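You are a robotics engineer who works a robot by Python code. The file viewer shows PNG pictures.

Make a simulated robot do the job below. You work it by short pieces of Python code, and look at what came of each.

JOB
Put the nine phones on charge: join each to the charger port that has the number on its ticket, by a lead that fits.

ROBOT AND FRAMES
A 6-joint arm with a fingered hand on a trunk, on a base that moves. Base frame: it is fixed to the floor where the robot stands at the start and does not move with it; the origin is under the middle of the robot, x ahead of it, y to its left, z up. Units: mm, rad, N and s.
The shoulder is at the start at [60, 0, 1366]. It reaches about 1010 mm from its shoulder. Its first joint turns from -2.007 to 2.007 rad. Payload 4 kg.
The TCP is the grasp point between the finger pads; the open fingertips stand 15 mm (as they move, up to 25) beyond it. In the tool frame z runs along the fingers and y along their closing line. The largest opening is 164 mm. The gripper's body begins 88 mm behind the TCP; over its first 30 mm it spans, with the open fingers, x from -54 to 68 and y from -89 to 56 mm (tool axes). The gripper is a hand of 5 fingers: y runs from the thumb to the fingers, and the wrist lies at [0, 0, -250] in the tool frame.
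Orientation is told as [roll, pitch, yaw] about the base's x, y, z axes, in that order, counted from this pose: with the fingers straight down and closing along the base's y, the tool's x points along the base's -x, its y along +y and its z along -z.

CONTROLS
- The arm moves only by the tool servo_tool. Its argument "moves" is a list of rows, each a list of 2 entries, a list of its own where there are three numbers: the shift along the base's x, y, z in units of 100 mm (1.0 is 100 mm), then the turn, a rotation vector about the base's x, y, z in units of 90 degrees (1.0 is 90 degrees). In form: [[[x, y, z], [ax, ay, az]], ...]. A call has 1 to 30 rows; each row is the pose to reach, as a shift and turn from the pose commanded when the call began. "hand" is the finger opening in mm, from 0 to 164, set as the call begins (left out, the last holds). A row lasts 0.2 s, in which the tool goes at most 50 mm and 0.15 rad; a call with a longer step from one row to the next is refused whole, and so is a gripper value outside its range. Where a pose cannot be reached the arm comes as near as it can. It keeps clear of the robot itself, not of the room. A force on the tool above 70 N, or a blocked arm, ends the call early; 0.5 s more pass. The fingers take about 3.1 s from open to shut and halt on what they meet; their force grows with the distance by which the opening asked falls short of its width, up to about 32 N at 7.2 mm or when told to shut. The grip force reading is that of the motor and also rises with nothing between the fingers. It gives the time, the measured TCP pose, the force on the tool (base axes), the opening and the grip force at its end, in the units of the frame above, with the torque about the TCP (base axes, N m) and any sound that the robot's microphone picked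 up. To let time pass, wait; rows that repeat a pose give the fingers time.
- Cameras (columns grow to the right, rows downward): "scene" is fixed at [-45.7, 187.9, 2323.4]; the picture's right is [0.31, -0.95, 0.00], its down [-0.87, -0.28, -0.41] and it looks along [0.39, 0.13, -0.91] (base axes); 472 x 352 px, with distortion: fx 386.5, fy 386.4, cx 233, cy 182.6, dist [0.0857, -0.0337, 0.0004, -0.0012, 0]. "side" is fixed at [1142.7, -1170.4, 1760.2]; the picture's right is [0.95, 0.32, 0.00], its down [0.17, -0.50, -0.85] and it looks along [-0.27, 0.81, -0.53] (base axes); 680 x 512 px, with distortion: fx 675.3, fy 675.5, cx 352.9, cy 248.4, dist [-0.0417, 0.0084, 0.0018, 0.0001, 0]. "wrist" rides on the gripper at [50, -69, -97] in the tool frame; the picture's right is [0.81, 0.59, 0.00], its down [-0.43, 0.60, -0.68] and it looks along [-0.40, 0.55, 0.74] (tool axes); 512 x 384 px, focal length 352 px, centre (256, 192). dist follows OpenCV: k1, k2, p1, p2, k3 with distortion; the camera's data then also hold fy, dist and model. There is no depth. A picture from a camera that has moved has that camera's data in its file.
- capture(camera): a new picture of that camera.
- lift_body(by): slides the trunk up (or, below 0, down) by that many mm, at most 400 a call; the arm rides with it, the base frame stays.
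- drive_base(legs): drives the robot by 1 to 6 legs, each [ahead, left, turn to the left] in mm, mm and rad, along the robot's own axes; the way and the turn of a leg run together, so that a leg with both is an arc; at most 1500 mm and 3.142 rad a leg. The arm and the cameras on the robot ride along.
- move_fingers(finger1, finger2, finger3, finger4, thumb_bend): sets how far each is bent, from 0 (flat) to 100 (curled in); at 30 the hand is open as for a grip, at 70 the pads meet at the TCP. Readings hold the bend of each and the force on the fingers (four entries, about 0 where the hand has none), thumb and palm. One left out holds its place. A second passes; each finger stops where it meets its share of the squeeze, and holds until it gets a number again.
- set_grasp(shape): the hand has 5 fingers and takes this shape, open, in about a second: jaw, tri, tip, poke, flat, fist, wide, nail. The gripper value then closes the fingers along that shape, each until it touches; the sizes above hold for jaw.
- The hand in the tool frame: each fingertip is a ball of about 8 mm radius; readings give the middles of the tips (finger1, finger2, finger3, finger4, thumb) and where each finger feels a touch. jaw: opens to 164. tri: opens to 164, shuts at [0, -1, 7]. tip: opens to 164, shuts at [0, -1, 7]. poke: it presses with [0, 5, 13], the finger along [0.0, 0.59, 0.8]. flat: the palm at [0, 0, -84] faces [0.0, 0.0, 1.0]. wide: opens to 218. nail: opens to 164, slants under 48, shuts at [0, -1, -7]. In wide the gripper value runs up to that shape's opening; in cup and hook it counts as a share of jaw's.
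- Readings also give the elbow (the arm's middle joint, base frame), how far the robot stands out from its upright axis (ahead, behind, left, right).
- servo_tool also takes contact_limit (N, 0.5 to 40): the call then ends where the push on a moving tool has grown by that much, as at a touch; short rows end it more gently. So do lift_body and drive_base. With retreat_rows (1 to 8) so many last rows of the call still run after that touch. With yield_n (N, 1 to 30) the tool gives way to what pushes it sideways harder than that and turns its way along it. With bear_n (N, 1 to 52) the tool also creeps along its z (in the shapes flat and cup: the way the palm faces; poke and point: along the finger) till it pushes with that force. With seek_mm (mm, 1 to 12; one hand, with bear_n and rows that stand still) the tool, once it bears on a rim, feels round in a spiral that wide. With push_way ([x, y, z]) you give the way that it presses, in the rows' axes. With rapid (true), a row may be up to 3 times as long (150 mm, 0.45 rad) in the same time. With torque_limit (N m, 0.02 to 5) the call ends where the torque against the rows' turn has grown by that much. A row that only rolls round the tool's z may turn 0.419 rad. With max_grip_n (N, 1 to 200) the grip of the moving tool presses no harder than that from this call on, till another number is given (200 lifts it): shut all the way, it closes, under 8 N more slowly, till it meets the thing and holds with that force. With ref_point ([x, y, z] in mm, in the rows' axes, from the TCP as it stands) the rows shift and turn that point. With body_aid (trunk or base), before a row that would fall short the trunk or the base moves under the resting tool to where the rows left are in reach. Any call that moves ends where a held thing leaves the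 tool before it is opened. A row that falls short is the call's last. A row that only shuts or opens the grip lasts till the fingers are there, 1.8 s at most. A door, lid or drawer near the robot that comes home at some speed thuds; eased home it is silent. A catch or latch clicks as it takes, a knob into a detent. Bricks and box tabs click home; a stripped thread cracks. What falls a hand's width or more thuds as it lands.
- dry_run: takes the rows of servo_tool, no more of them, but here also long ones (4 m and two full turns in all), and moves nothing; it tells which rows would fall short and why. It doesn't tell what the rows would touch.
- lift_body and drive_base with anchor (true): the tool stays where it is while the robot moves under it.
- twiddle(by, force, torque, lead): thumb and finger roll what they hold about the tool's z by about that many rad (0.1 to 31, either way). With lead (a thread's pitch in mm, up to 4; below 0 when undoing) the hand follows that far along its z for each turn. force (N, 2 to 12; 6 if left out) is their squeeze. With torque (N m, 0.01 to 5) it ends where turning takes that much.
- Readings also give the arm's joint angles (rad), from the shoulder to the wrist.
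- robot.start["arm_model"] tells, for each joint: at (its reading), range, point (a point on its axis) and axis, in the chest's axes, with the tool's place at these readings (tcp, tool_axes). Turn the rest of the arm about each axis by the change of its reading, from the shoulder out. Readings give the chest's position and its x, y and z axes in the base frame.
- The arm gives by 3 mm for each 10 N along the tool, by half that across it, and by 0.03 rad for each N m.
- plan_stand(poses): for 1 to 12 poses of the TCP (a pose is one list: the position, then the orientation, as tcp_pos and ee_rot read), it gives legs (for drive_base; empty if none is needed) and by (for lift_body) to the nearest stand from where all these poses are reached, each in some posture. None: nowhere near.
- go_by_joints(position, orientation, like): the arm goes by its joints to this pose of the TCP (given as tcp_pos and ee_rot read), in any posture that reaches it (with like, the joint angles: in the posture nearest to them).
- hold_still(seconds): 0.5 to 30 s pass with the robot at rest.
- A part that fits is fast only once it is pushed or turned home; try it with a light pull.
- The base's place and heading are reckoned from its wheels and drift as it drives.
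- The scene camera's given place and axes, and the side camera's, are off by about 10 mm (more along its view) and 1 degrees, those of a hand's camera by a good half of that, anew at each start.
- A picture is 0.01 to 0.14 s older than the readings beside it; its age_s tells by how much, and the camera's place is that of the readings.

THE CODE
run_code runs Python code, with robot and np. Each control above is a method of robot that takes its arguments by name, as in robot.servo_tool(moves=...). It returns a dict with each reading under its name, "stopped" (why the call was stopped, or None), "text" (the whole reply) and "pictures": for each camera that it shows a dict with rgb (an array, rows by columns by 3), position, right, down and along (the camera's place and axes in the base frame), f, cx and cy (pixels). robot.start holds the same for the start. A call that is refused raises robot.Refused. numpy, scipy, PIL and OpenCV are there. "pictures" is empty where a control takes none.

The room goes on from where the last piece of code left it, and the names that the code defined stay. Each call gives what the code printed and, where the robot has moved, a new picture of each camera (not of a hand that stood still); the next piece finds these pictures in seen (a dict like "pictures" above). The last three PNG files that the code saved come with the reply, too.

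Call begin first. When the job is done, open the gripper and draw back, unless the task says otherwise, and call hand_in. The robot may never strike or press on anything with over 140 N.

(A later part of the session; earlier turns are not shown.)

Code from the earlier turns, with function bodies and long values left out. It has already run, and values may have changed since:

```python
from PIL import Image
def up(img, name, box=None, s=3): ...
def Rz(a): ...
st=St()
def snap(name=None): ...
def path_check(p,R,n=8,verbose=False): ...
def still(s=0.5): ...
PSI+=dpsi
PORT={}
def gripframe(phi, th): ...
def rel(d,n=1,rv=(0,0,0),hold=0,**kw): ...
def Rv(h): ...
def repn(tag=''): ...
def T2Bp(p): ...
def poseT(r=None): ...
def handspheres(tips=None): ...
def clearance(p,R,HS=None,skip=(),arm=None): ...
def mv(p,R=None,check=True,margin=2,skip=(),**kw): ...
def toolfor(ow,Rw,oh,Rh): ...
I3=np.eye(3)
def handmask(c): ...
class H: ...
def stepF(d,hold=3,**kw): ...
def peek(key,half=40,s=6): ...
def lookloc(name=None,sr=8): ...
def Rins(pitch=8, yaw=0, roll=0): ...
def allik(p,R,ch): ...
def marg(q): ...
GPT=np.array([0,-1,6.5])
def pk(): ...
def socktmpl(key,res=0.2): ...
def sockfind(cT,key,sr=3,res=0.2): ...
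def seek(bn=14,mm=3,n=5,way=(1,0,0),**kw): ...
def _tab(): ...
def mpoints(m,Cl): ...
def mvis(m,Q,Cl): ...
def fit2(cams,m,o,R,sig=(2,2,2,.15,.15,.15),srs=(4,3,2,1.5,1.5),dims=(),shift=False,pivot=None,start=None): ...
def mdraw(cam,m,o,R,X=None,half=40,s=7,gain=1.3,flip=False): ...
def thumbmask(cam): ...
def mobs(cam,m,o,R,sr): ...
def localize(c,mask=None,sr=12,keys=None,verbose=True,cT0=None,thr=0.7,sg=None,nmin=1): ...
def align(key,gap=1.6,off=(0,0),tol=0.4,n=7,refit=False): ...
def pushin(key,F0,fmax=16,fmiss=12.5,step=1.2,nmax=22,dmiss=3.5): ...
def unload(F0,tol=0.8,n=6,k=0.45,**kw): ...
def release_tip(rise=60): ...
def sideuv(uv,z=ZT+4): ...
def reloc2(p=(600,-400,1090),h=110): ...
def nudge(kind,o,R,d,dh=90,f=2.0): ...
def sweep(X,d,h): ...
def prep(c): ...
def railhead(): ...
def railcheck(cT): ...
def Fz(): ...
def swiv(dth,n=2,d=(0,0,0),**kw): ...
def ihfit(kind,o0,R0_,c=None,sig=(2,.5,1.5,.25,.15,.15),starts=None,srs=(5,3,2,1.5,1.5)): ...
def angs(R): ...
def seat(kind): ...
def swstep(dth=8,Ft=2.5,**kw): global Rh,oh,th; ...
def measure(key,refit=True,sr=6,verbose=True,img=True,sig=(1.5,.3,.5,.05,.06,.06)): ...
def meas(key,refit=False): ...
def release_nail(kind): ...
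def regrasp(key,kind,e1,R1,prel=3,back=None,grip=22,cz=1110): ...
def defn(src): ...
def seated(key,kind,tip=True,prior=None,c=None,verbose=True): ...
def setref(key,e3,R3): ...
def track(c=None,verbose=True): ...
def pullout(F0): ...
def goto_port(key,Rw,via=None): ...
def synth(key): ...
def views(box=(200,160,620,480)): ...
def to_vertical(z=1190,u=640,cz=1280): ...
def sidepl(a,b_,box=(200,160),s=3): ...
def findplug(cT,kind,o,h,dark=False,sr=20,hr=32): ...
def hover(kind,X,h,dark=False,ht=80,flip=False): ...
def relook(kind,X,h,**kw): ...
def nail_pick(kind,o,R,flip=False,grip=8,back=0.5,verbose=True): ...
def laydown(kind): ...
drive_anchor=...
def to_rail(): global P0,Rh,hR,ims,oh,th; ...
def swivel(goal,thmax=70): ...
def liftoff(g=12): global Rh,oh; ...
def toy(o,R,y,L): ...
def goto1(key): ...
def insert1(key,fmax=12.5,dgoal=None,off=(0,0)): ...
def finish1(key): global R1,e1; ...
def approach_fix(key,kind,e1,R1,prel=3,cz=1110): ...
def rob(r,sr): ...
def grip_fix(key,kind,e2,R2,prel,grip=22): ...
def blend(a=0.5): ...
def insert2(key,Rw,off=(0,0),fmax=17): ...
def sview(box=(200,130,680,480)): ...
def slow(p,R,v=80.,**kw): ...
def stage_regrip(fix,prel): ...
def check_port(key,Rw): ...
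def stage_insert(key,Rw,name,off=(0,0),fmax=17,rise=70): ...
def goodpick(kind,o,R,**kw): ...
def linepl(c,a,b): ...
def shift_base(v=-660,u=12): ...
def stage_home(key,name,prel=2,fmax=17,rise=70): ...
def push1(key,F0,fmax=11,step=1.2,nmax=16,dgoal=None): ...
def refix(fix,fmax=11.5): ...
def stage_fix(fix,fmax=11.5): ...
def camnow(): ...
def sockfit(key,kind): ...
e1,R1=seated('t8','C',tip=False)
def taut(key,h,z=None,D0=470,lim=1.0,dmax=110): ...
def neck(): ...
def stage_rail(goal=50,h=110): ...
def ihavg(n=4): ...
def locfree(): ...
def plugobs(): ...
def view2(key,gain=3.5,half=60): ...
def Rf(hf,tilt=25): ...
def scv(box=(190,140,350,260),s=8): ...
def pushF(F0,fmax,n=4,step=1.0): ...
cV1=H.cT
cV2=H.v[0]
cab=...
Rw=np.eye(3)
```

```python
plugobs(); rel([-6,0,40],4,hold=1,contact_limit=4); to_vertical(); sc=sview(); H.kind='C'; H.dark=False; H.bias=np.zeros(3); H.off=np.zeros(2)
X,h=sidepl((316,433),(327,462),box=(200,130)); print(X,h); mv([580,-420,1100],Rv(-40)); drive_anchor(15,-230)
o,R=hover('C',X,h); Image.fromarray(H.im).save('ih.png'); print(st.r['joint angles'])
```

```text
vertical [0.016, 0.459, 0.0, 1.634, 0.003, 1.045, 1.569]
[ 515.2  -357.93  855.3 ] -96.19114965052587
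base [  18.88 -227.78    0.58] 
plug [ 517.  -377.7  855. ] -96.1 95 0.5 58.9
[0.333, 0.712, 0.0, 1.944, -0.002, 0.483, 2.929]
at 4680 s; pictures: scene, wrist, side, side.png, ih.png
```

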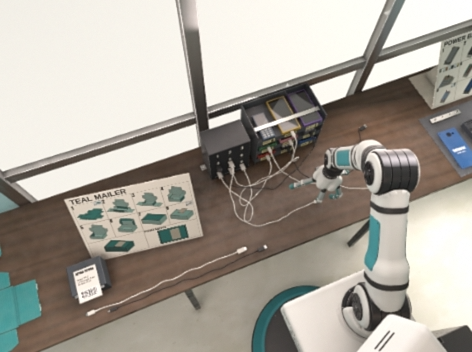

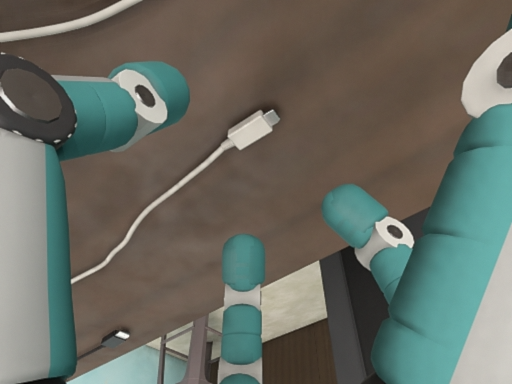

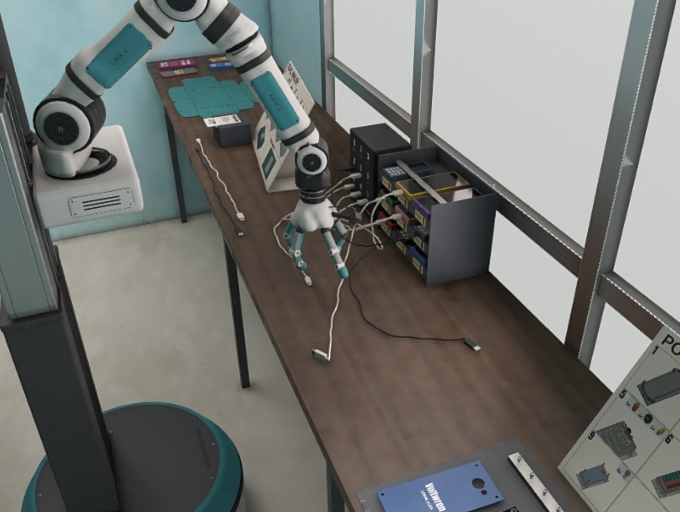

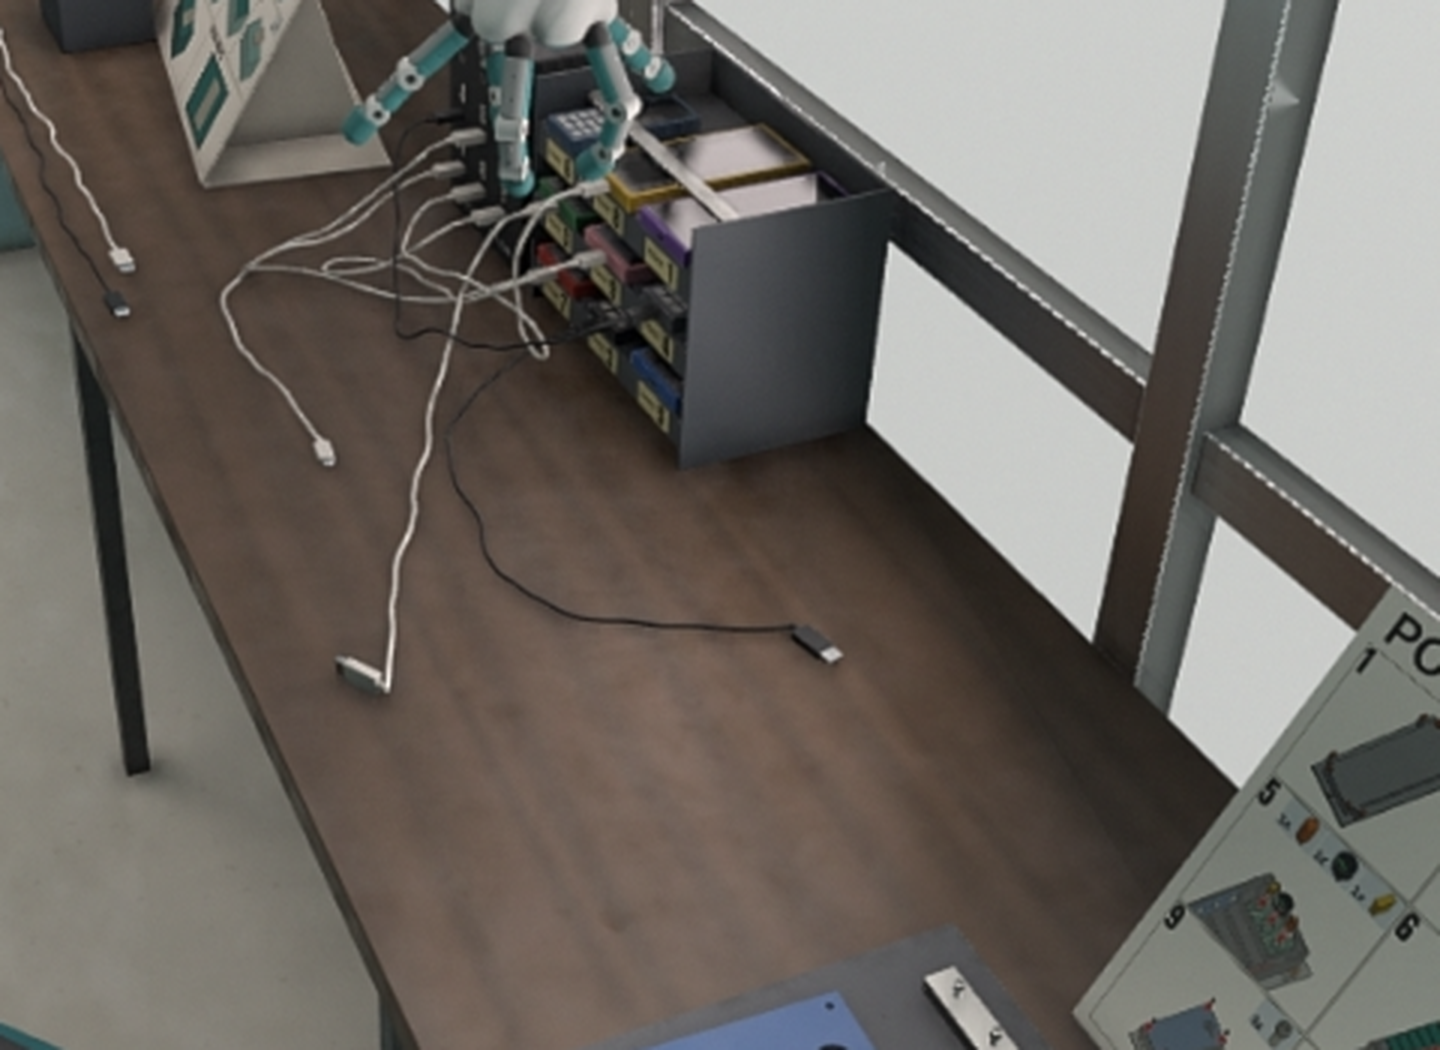

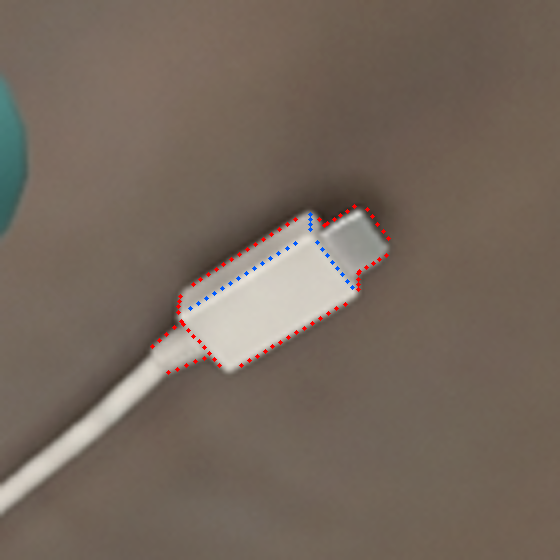

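```python
ok=goodpick('C',o,R,back=0.8); print(ok, st.r['joint angles'])
if ok: slow([540,-350,960],Rv(-70),100); slow([590,-330,1080],Rv(-10),100); drive_anchor(15,-489); repn(); sc=sview()
```

```text
picked p [ 517.27 -363.8   875.26] w 11.5 gf 8.1 ff [0.0, 4.4, 4.2, 0.0, 7.2, 0.0] F [-0.02  0.03  0.06] tips [6.5, 10.8, -7.2] [-6.2, 11.0, -6.8] [0.5, -13.6, -8.4] [[5.9, 5.2, -3.8], [-5.8, 5.0, -4.0], [0.2, -8.2, -4.6]] 
  in hand [10.8 -0.3 -2.8] th 5 yaw -4 roll 8 19.2
True [0.323, 0.822, 0.0, 1.963, 0.01, 0.356, 2.93]
base [  12.36 -491.46    0.93] 
 p [ 589.87 -331.36 1080.86] w 11.3 gf 7.8 ff [0.0, 4.5, 4.6, 0.1, 8.4, 0.0] F [ 0.19  0.87 -0.4 ] tips [8.4, 11.5, -8.2] [-6.2, 11.0, -6.8] [0.5, -13.6, -8.4] [[6.8, 5.5, -5.4], [-7.0, 5.1, -2.7], [0.3, -7.6, -4.2]]
at 4702 s; pictures: scene, wrist, side, ih.png, side.png
```

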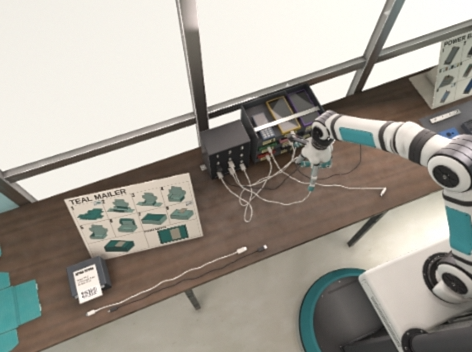

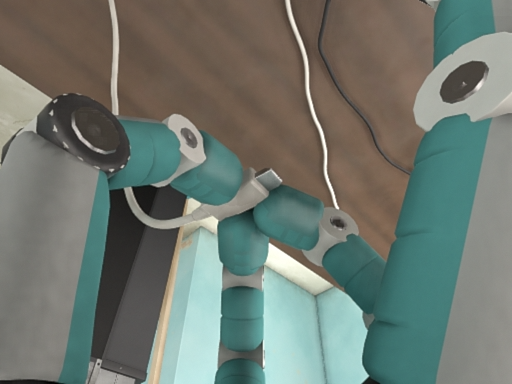

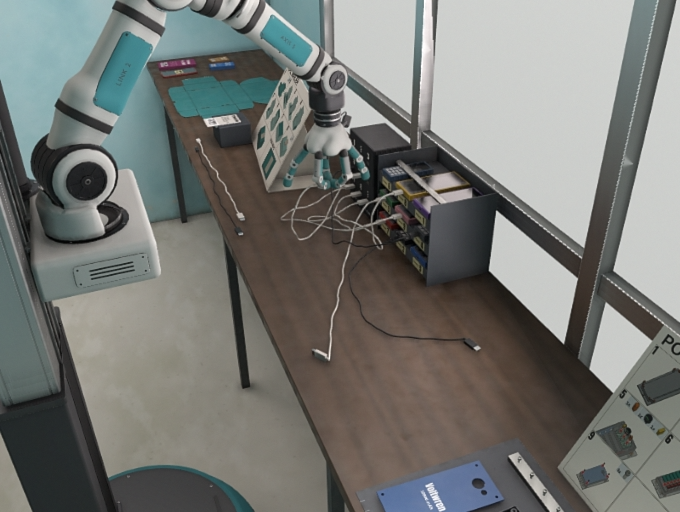

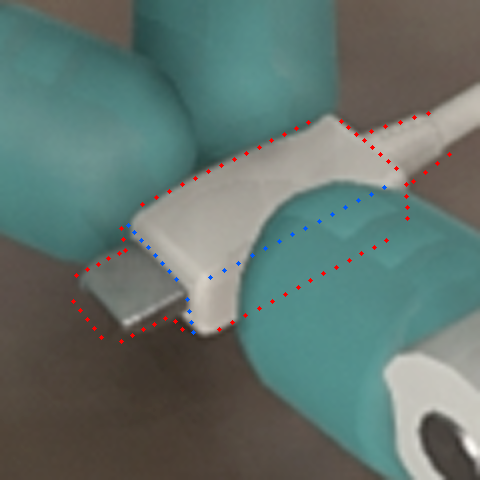

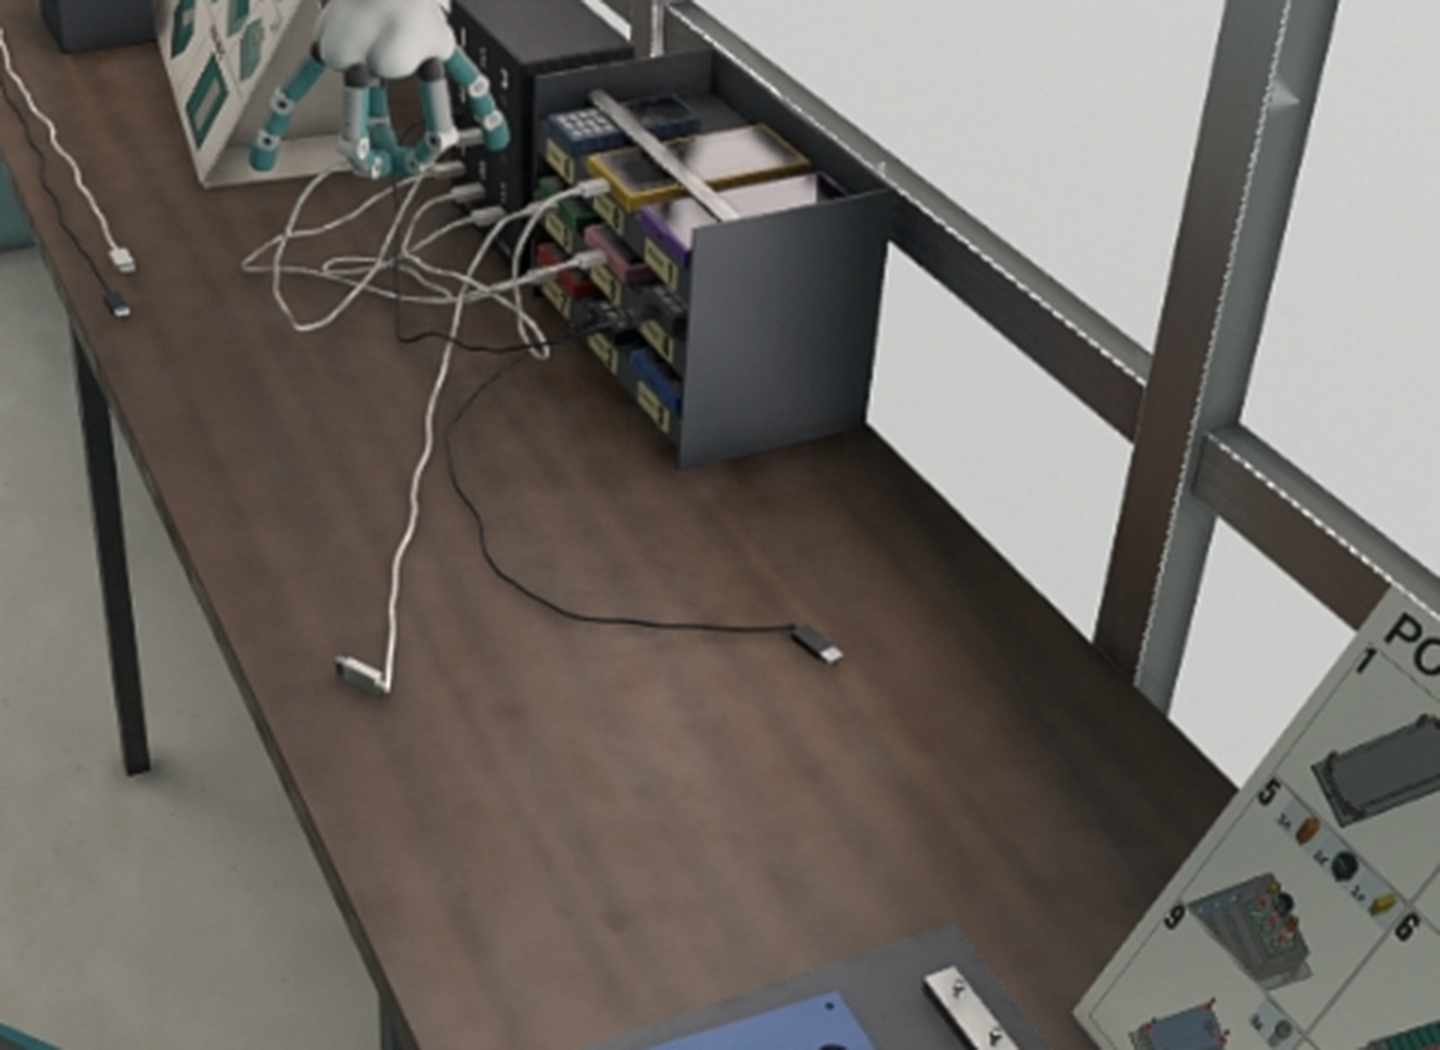

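```python
cc=reloc2((610,-300,1100),68); c=snap(); up(c['rgb'],'w.png',s=2); print(cc is not None)
hR=railhead(); slow([660,-400,1105],Rv(20),70); slow([720,-489,1105],Rv(hR),50); still(0.6); repn(); sc=sview()
```

```text
loc ['td1', 'tt9', 's1'] rms 0.14 d [-0.78  0.04  0.17] [-0.   -0.03 -0.12]
True
 p [ 718.37 -488.93 1103.44] w 11.8 gf 7.9 ff [0.0, 4.9, 4.0, 0.0, 8.0, 0.0] F [-0.11  0.07 -0.17] tips [7.3, 10.8, -7.7] [-8.4, 10.4, -7.8] [-0.5, -13.2, -8.5] [[6.5, 4.9, -5.5], [-6.8, 4.9, -4.7], [0.3, -7.2, -5.4]]
at 4712 s; pictures: scene, wrist, side, w.png, side.png
```

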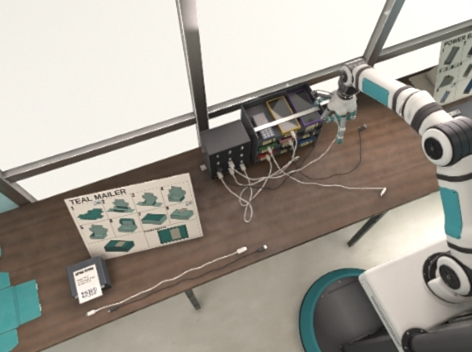

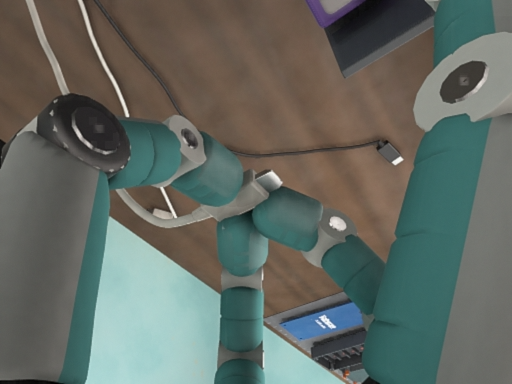

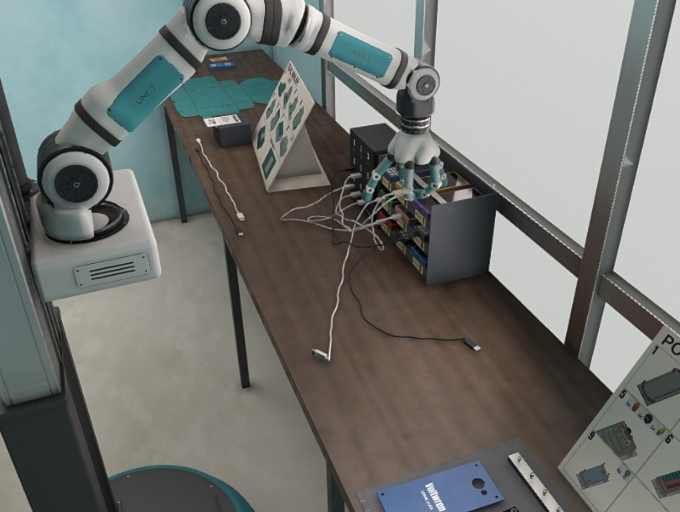

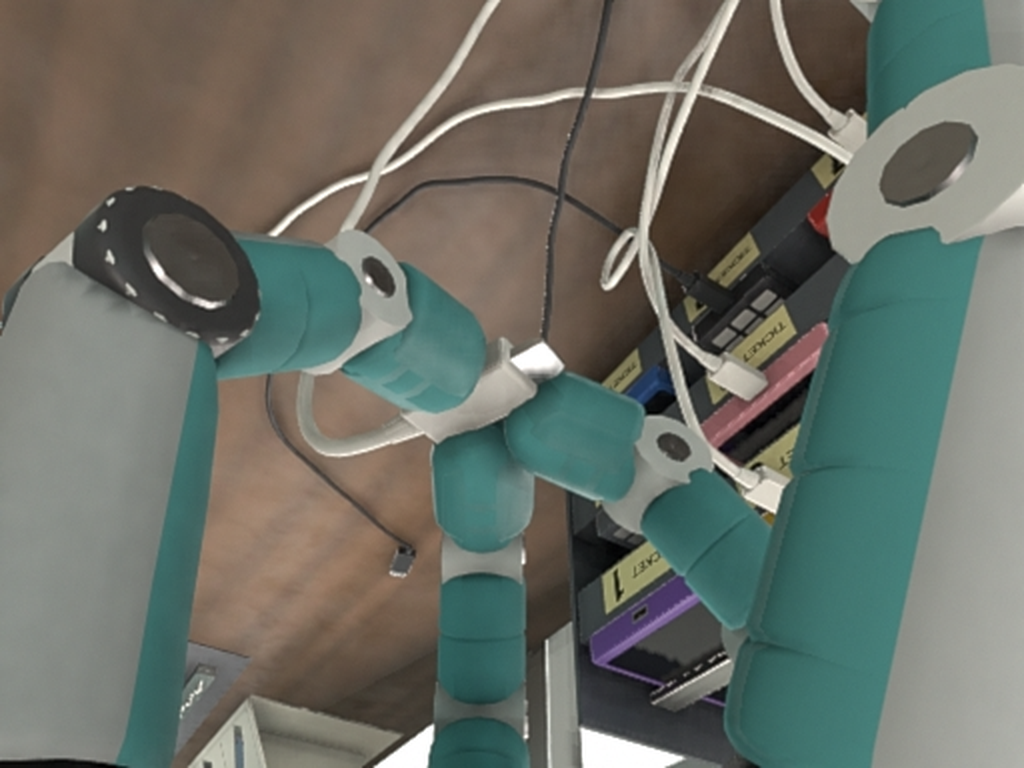

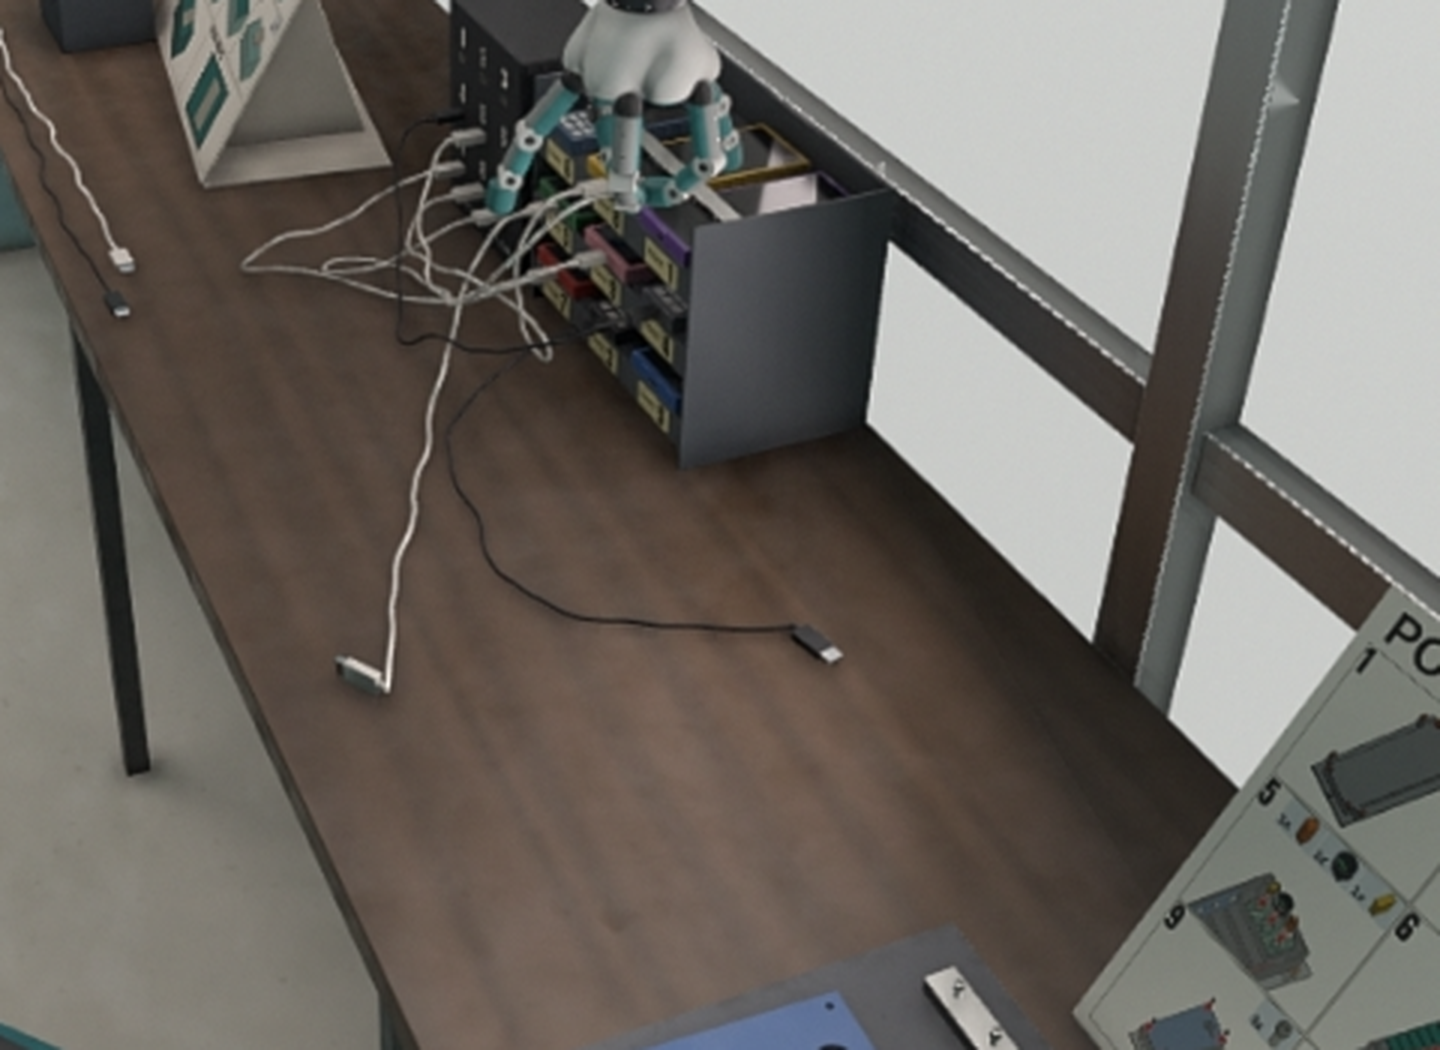

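```python
H.o,H.R=np.array([11.5,-0.8,-3.2]),gripframe(0,0); ihbest(20); repn()
```

```text
25.4 [ 8.6  1.1 -1.8] th -4 yaw 1 roll -9 [[-1.9, -4.4, 3.2], [-7.9, 7.6, 5.4]]
   24.5 [7.2 4.  1.1] th 1 yaw -4 roll 7 [[-0.7, -0.2, 6.6], [-7.8, 11.3, 5.0]]
   20.6 [11.  -0.  -3.6] th 2 yaw -4 roll 4 [[-4.3, -5.0, 2.2], [-11.2, 6.6, 1.0]]
   20.3 [10.9  0.1 -3.4] th 2 yaw -4 roll 4 [[-4.2, -4.9, 2.3], [-11.1, 6.7, 1.2]]
   20.2 [10.9  0.1 -3.4] th 2 yaw -4 roll 4 [[-4.2, -4.9, 2.4], [-11.1, 6.8, 1.3]]
 p [ 718.37 -488.93 1103.44] w 11.8 gf 7.9 ff [0.0, 4.9, 4.0, 0.0, 8.0, 0.0] F [-0.11  0.07 -0.17] tips [7.3, 10.8, -7.7] [-8.4, 10.4, -7.8] [-0.5, -13.2, -8.5] [[6.5, 4.9, -5.5], [-6.8, 4.9, -4.7], [0.3, -7.2, -5.4]]
at 4712 s; pictures: ih2.png
```

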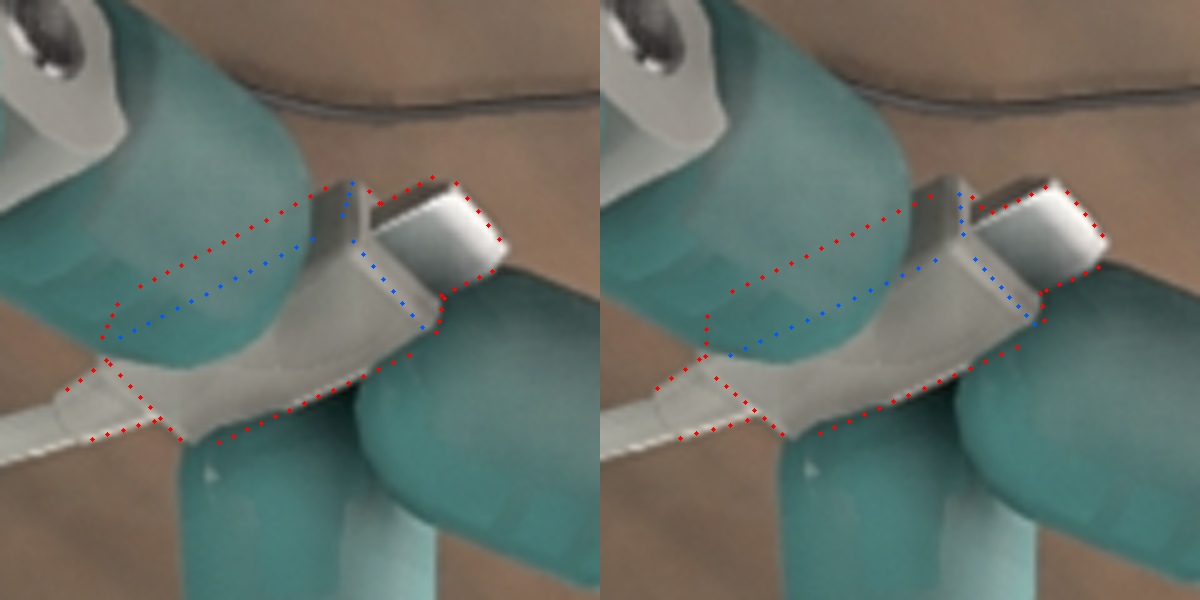

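```python
to_rail(); swivel(50); liftoff(); ihbest(12); sc=sview()
```

```text
over rail [10.7 -0.5 -4.6] th -1 yaw -2 roll 12 20.8
seated p [ 785.54 -490.98 1063.04] w 12.5 gf 4.0 ff [0.0, 3.4, 2.6, 0.0, 6.0, 0.0] F [-0.43  0.58  5.22] tips [7.3, 10.8, -7.7] [-8.4, 11.4, -7.6] [0.0, -12.8, -8.9] [[5.9, 5.3, -7.7], [-7.5, 6.1, -8.5], [0.0, -7.7, -9.0]] 
   [10.4  0.1 -6.1] th 2 yaw -3 roll 12 24.7
8 | th 8 yaw -1 roll 1 cen [-2.2 -0.2 -5.7] sc 26.1 w 11.5 ff [0.1, 2.2, 2.9, 0.0, 4.4] F [-0.  -0.1  1.5] b 20.0
16 | th 14 yaw -1 roll 1 cen [-2.8  0.1 -6.7] sc 33.0 w 13.2 ff [0.0, 2.7, 3.0, 0.0, 5.0] F [-0.5  0.3  1.4] b 20.0
24 | th 17 yaw -0 roll 3 cen [-2.2  0.5 -7.2] sc 30.6 w 12.3 ff [0.0, 3.7, 2.8, 0.1, 4.8] F [ 0.4 -0.2  1.4] b 20.0
32 | th 21 yaw 1 roll 2 cen [-1.8  0.7 -7.8] sc 30.7 w 12.2 ff [0.0, 4.1, 3.5, 0.0, 4.8] F [ 0.2 -0.5  2.7] b 20.0
40 | th 25 yaw 0 roll 2 cen [-1.4  0.6 -8.4] sc 30.8 w 12.2 ff [0.0, 4.1, 2.8, 0.0, 5.4] F [-0.2  0.9  3. ] b 20.0
48 | th 35 yaw -0 roll -8 cen [-0.3  0.4 -9.4] sc 37.1 w 12.2 ff [0.1, 3.8, 2.2, 0.1, 4.2] F [ 0.7 -0.3  2.7] b 20.0
56 | th 43 yaw -3 roll -12 cen [ 0.3  0.5 -9.7] sc 35.3 w 12.1 ff [0.1, 3.8, 1.4, 0.0, 3.8] F [0.6 0.2 2.7] b 20.0
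64 | th 47 yaw -3 roll -11 cen [  1.    0.  -10.8] sc 37.1 w 12.0 ff [0.0, 3.5, 0.9, 0.0, 3.8] F [-0.1  0.2  3.1] b 20.0
70 | th 49 yaw -4 roll -13 cen [  1.6  -0.3 -11.1] sc 37.4 w 11.7 ff [0.0, 3.9, 0.5, 0.1, 3.6] F [-0.6  0.1  3.9] b 20.0
off p [ 742.42 -489.16 1082.54] w 9.8 gf 8.6 ff [0.0, 6.3, 2.6, 0.0, 6.5, 0.1] F [-0.35  0.5  -0.06] tips [7.9, 10.4, -7.2] [-6.9, 8.2, -7.7] [-0.3, -12.4, -7.8] [[5.9, 6.0, -5.6], [-1.1, 6.9, -10.7], [1.1, -6.6, -8.7]] 
   [ 8.9  0.3 -2. ] th 53 yaw -1 roll -13 40.2
   41.9 [ 8.8  0.5 -1.8] th 53 yaw -1 roll -13 [[-4.8, -5.4, -1.2], [-10.3, 7.3, -0.4]]
   41.6 [ 8.8  0.4 -1.8] th 53 yaw -0 roll -13 [[-4.7, -5.4, -1.3], [-10.2, 7.2, -0.4]]
   41.6 [ 8.8  0.5 -1.8] th 53 yaw -1 roll -13 [[-4.8, -5.4, -1.2], [-10.2, 7.3, -0.4]]
   41.6 [ 8.8  0.5 -1.8] th 53 yaw -1 roll -13 [[-4.7, -5.4, -1.3], [-10.2, 7.2, -0.4]]
   41.4 [ 8.8  0.5 -1.8] th 53 yaw -0 roll -13 [[-4.8, -5.4, -1.2], [-10.2, 7.3, -0.4]]
at 4738 s; pictures: scene, wrist, side, ih.png, ih2.png, side.png
```

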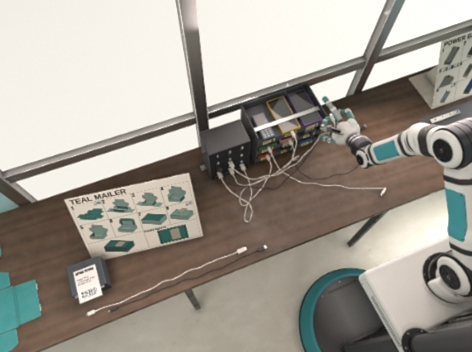

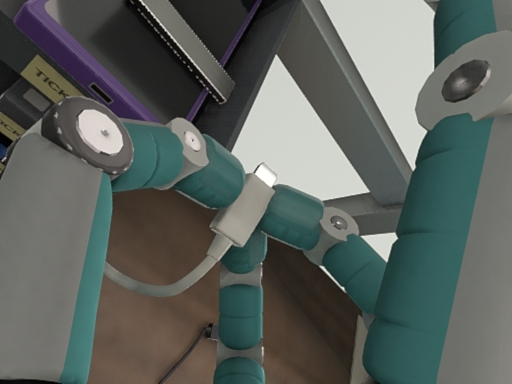

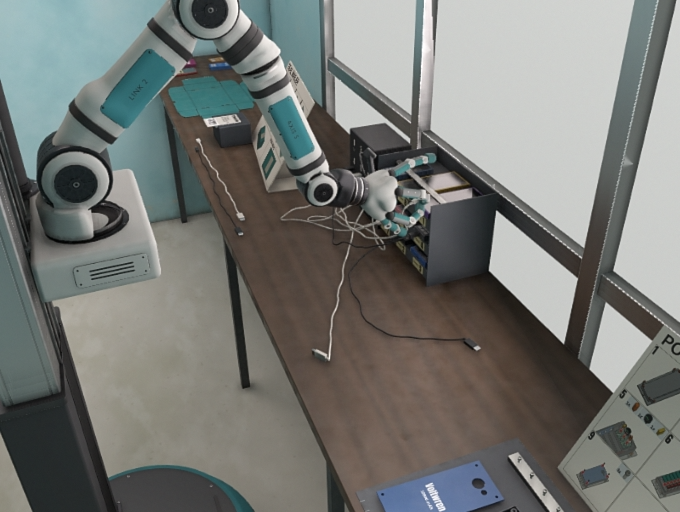

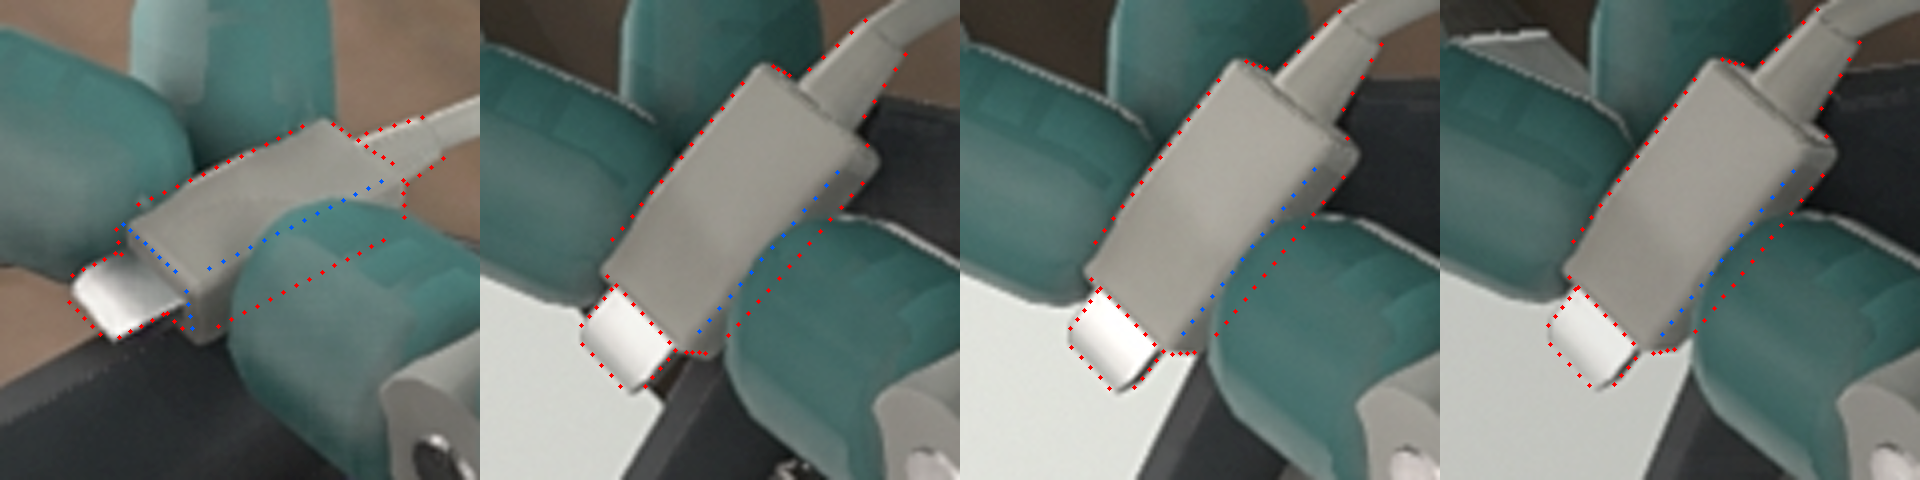

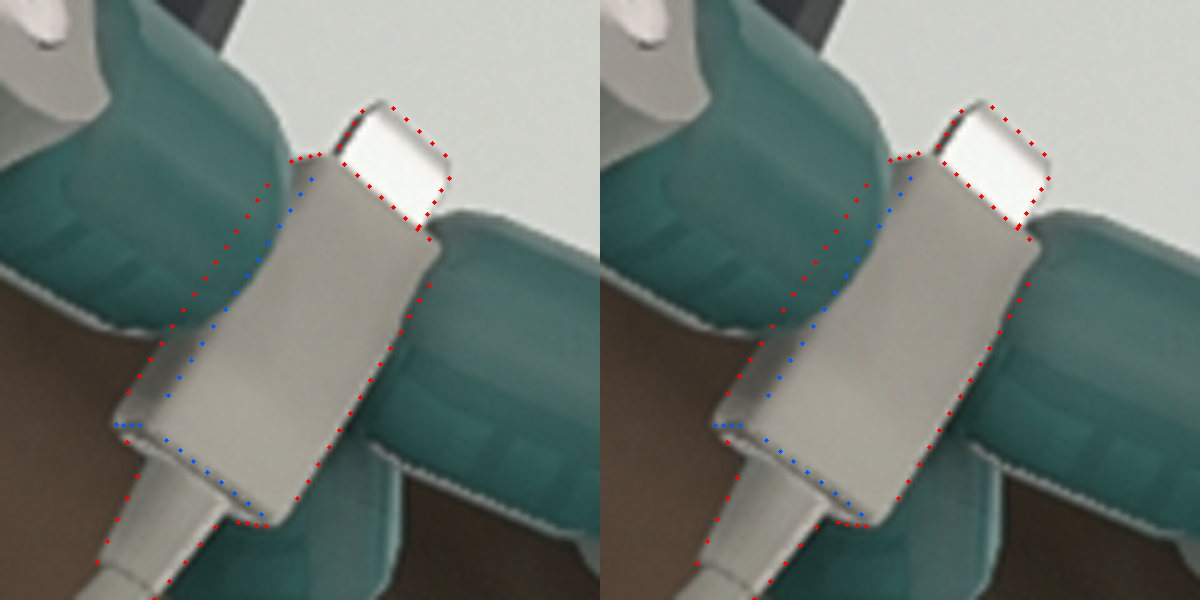

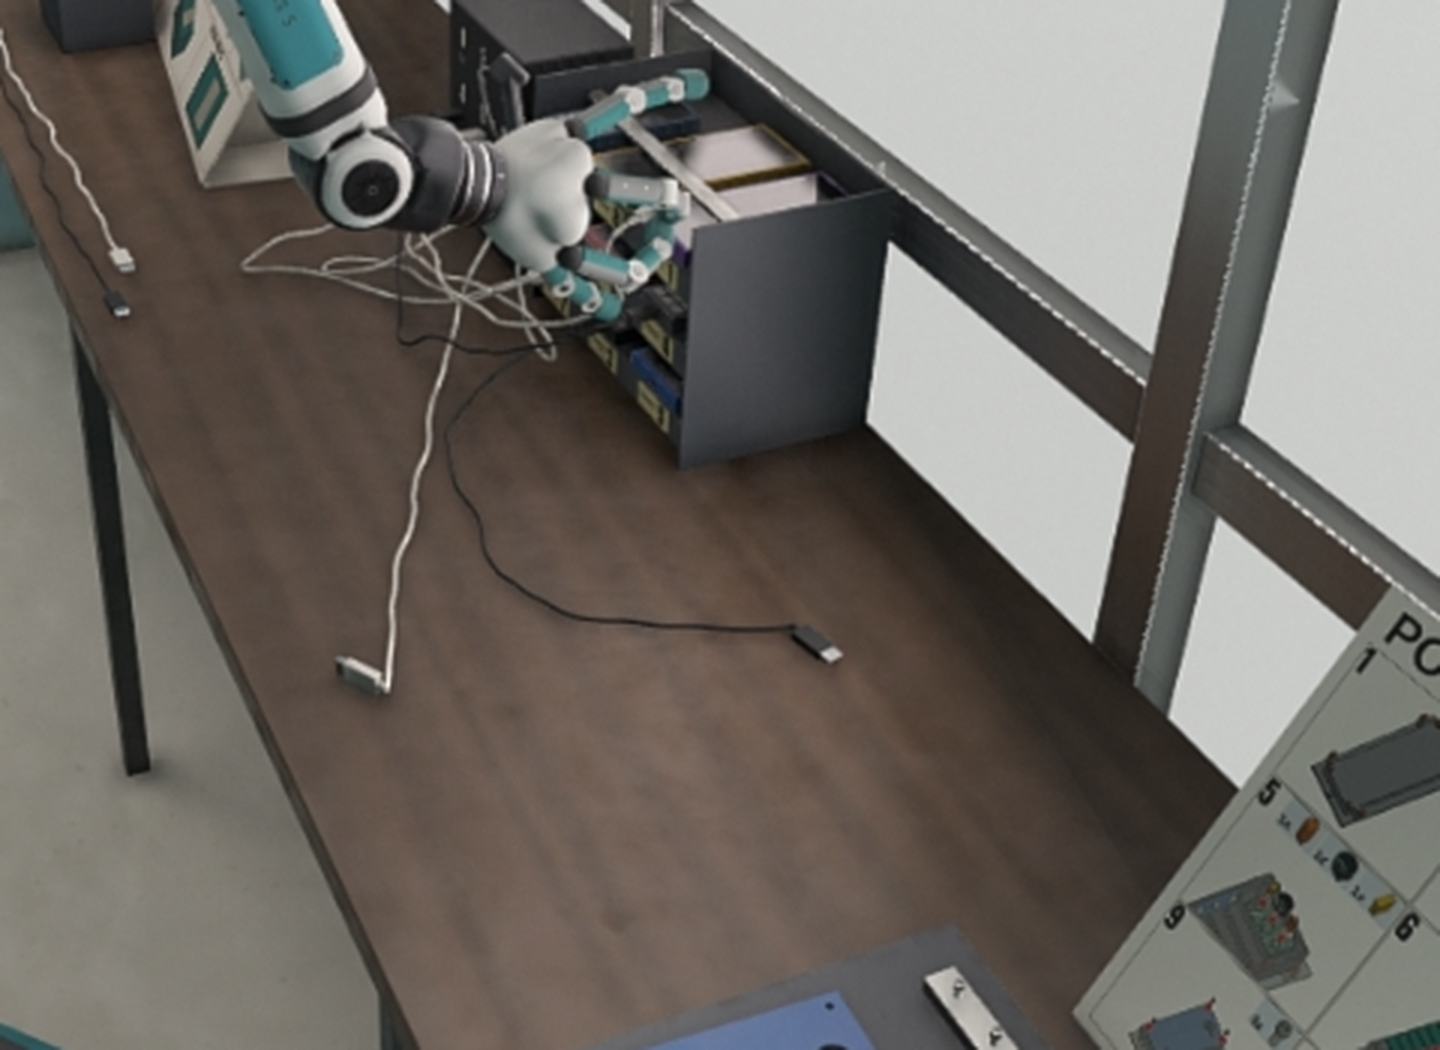

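```python
key='t1'; p,R=toolfor(PORT[key]-[3.2,0,0],I3,H.o,H.R); print(clearance(p,R), clearance(p,R,skip=('rack',)), path_check(T2Bp(p),Rz(PSI)@R)); print((p+R@np.array(st.r['fingertips'][3])).round(0))
p,R=toolfor(PORT[key]-[27,0,0],I3,H.o,H.R); p0,R0c=poseT(); slow([712,p0[1]+10,1085],R0c,50); mv([712,p[1]-5,1075],R); mv(p+[-8,0,12],R); mv(p+[0,0,4],R); still(0.7); H.d=None; measure(key,refit=False,sr=8); ihbest(10); raycorr(0.9); measure(key,refit=False,sr=4,img=False); repn()
```

```text
(-1.5, 'rack', 'finger2.2') (6.1, 'wallR', 'finger2.1') (np.float64(7.923022936396411e-12), np.float64(0.07765350829432416), array([-0.02,  0.75,  0.  ,  1.92, -0.25, -0.48,  1.99]))
[ 713. -393.  960.]
  loc ['t1', 'td1', 'td9', 'tt1', 's1'] rms 0.29 d [ 0.15 -0.93  0.96] [ 0.01 -0.06 -0.02]
  tip-socket [-19.06  -0.82   5.27] eul [ 0.12 -0.27 -0.01]
   37.1 [ 8.5  1.2 -1.2] th 54 yaw 1 roll -13 [[-5.1, -4.3, -0.4], [-11.1, 8.0, 0.7]]
   36.2 [ 8.6  1.1 -1.3] th 53 yaw 1 roll -14 [[-5.1, -4.3, -0.5], [-11.0, 8.0, 0.9]]
   36.1 [ 8.6  1.2 -1.3] th 53 yaw 2 roll -14 [[-5.1, -4.3, -0.5], [-11.0, 8.0, 0.9]]
   35.7 [ 8.6  1.1 -1.3] th 53 yaw 2 roll -14 [[-5.1, -4.4, -0.6], [-11.0, 7.9, 0.8]]
   35.5 [ 8.6  1.1 -1.3] th 53 yaw 2 roll -14 [[-5.1, -4.3, -0.5], [-11.0, 8.0, 0.8]]
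  raycorr 1.48 -1.54 [ 9.2  0.4 -2.3]
  loc ['td1', 'td9', 'tt1', 's1'] rms 0.3 d [-0.01 -0.01  0.13] [ 0.02 -0.05 -0.02]
  tip-socket [-19.21  -0.63   5.97] eul [ 0.36 -0.1   1.77]
 p [ 737.49 -437.06 1030.14] w 9.8 gf 8.0 ff [0.0, 6.7, 2.2, 0.0, 6.8, 0.1] F [ 0.31  0.32 -0.02] tips [6.6, 10.1, -7.8] [-7.0, 8.8, -8.8] [0.4, -12.2, -8.7] [[6.0, 5.5, -6.9], [-1.2, 7.4, -12.2], [1.0, -5.7, -8.3]]
at 4744 s; pictures: scene, wrist, side, ih2.png
```

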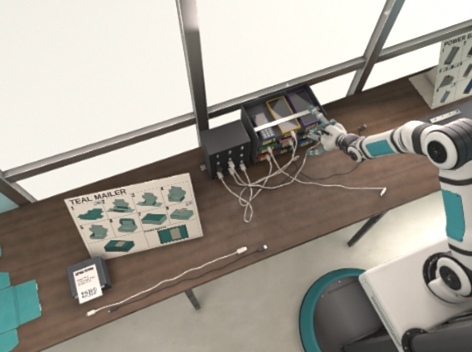

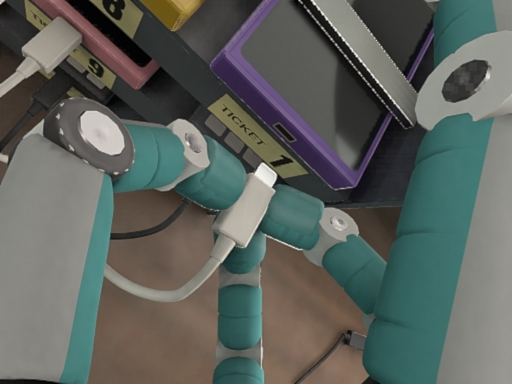

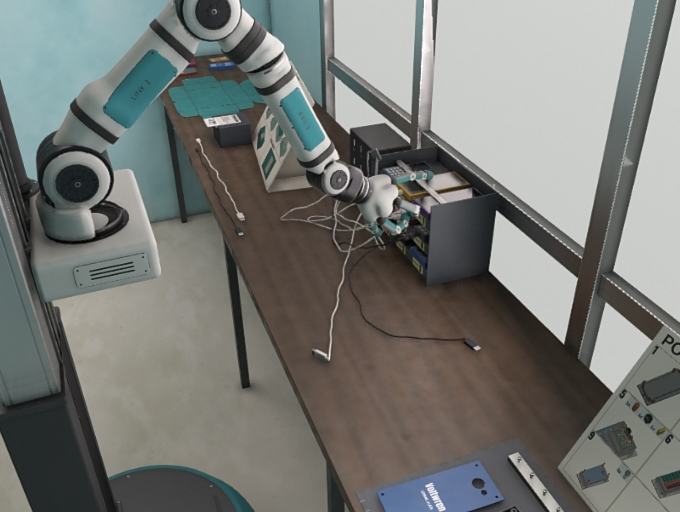

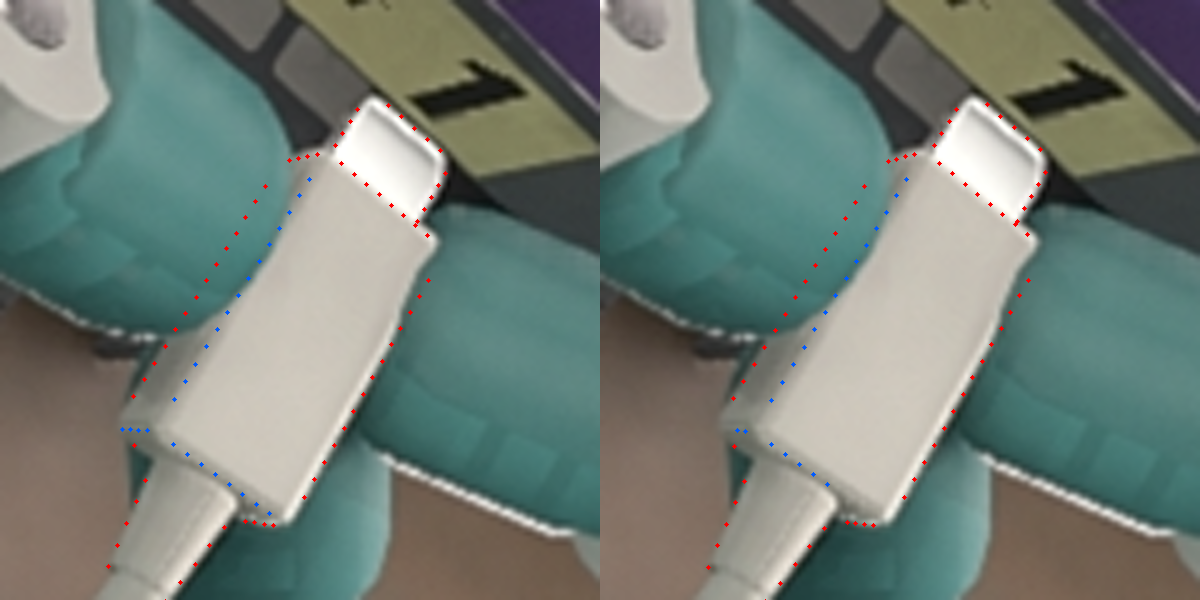

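```python
line2('t1',gap=1.6); im0=np.array(Image.open('ih.png')); Image.fromarray(im0).save('ih2.png'); e,F=push2('t1',H.F0,fmax=7); repn(); im=sockfit('t1','C'); Image.fromarray(im).save('ih3.png')
```

```text
loc ['t1', 'td9', 's1'] rms 0.12 d [ 0.55  1.38 -1.18] [ 0.05 -0.07 -0.06]
  tip-socket [-6.3  -0.84 -0.6 ] eul [-0.16  0.33  0.11]
   align [[-3.2, 0.0, -0.9], [-3.1, 0.3, 0.8], [-0.9, -0.3, -0.1]]
 p [ 756.63 -437.3  1025.44] w 9.8 gf 8.4 ff [0.1, 6.6, 2.1, 0.0, 6.7, 0.0] F [-0.41  0.04 -0.37] tips [6.6, 10.1, -7.8] [-7.0, 8.8, -8.8] [0.4, -12.2, -8.7] [[5.8, 5.9, -5.7], [-0.7, 6.9, -12.9], [0.2, -6.6, -9.4]] 
   push -0.0,-0.4,0.7|-0.3,-0.1,0.3  0.9,-1.0,1.6|-1.4,0.3,0.3  1.0,-0.9,1.6|-1.5,0.6,0.4  1.5,-1.0,1.6|-2.8,0.7,0.6  0.3,-1.7,-0.1|-3.9,0.9,0.8  2.5,-1.1,0.7|-6.5,-0.2,1.8  2.9,-0.6,1.2|-8.3,1.1,0.6
 p [ 759.26 -436.6  1025.54] w 9.5 gf 11.5 ff [0.0, 14.1, 3.3, 0.0, 11.1, 0.1] F [-8.76  1.18  0.18] tips [4.6, 11.4, -8.1] [-6.5, 6.1, -8.5] [-0.1, -11.3, -9.2] [[4.6, 6.3, -7.4], [-1.2, 4.9, -12.8], [1.4, -6.3, -8.3]] 
  fit [-5.2 -0.6  0.5] [-0.3  2.3  1.4] 30.8 True
at 4758 s; pictures: scene, wrist, side, ih2.png, ih.png, ih3.png
```

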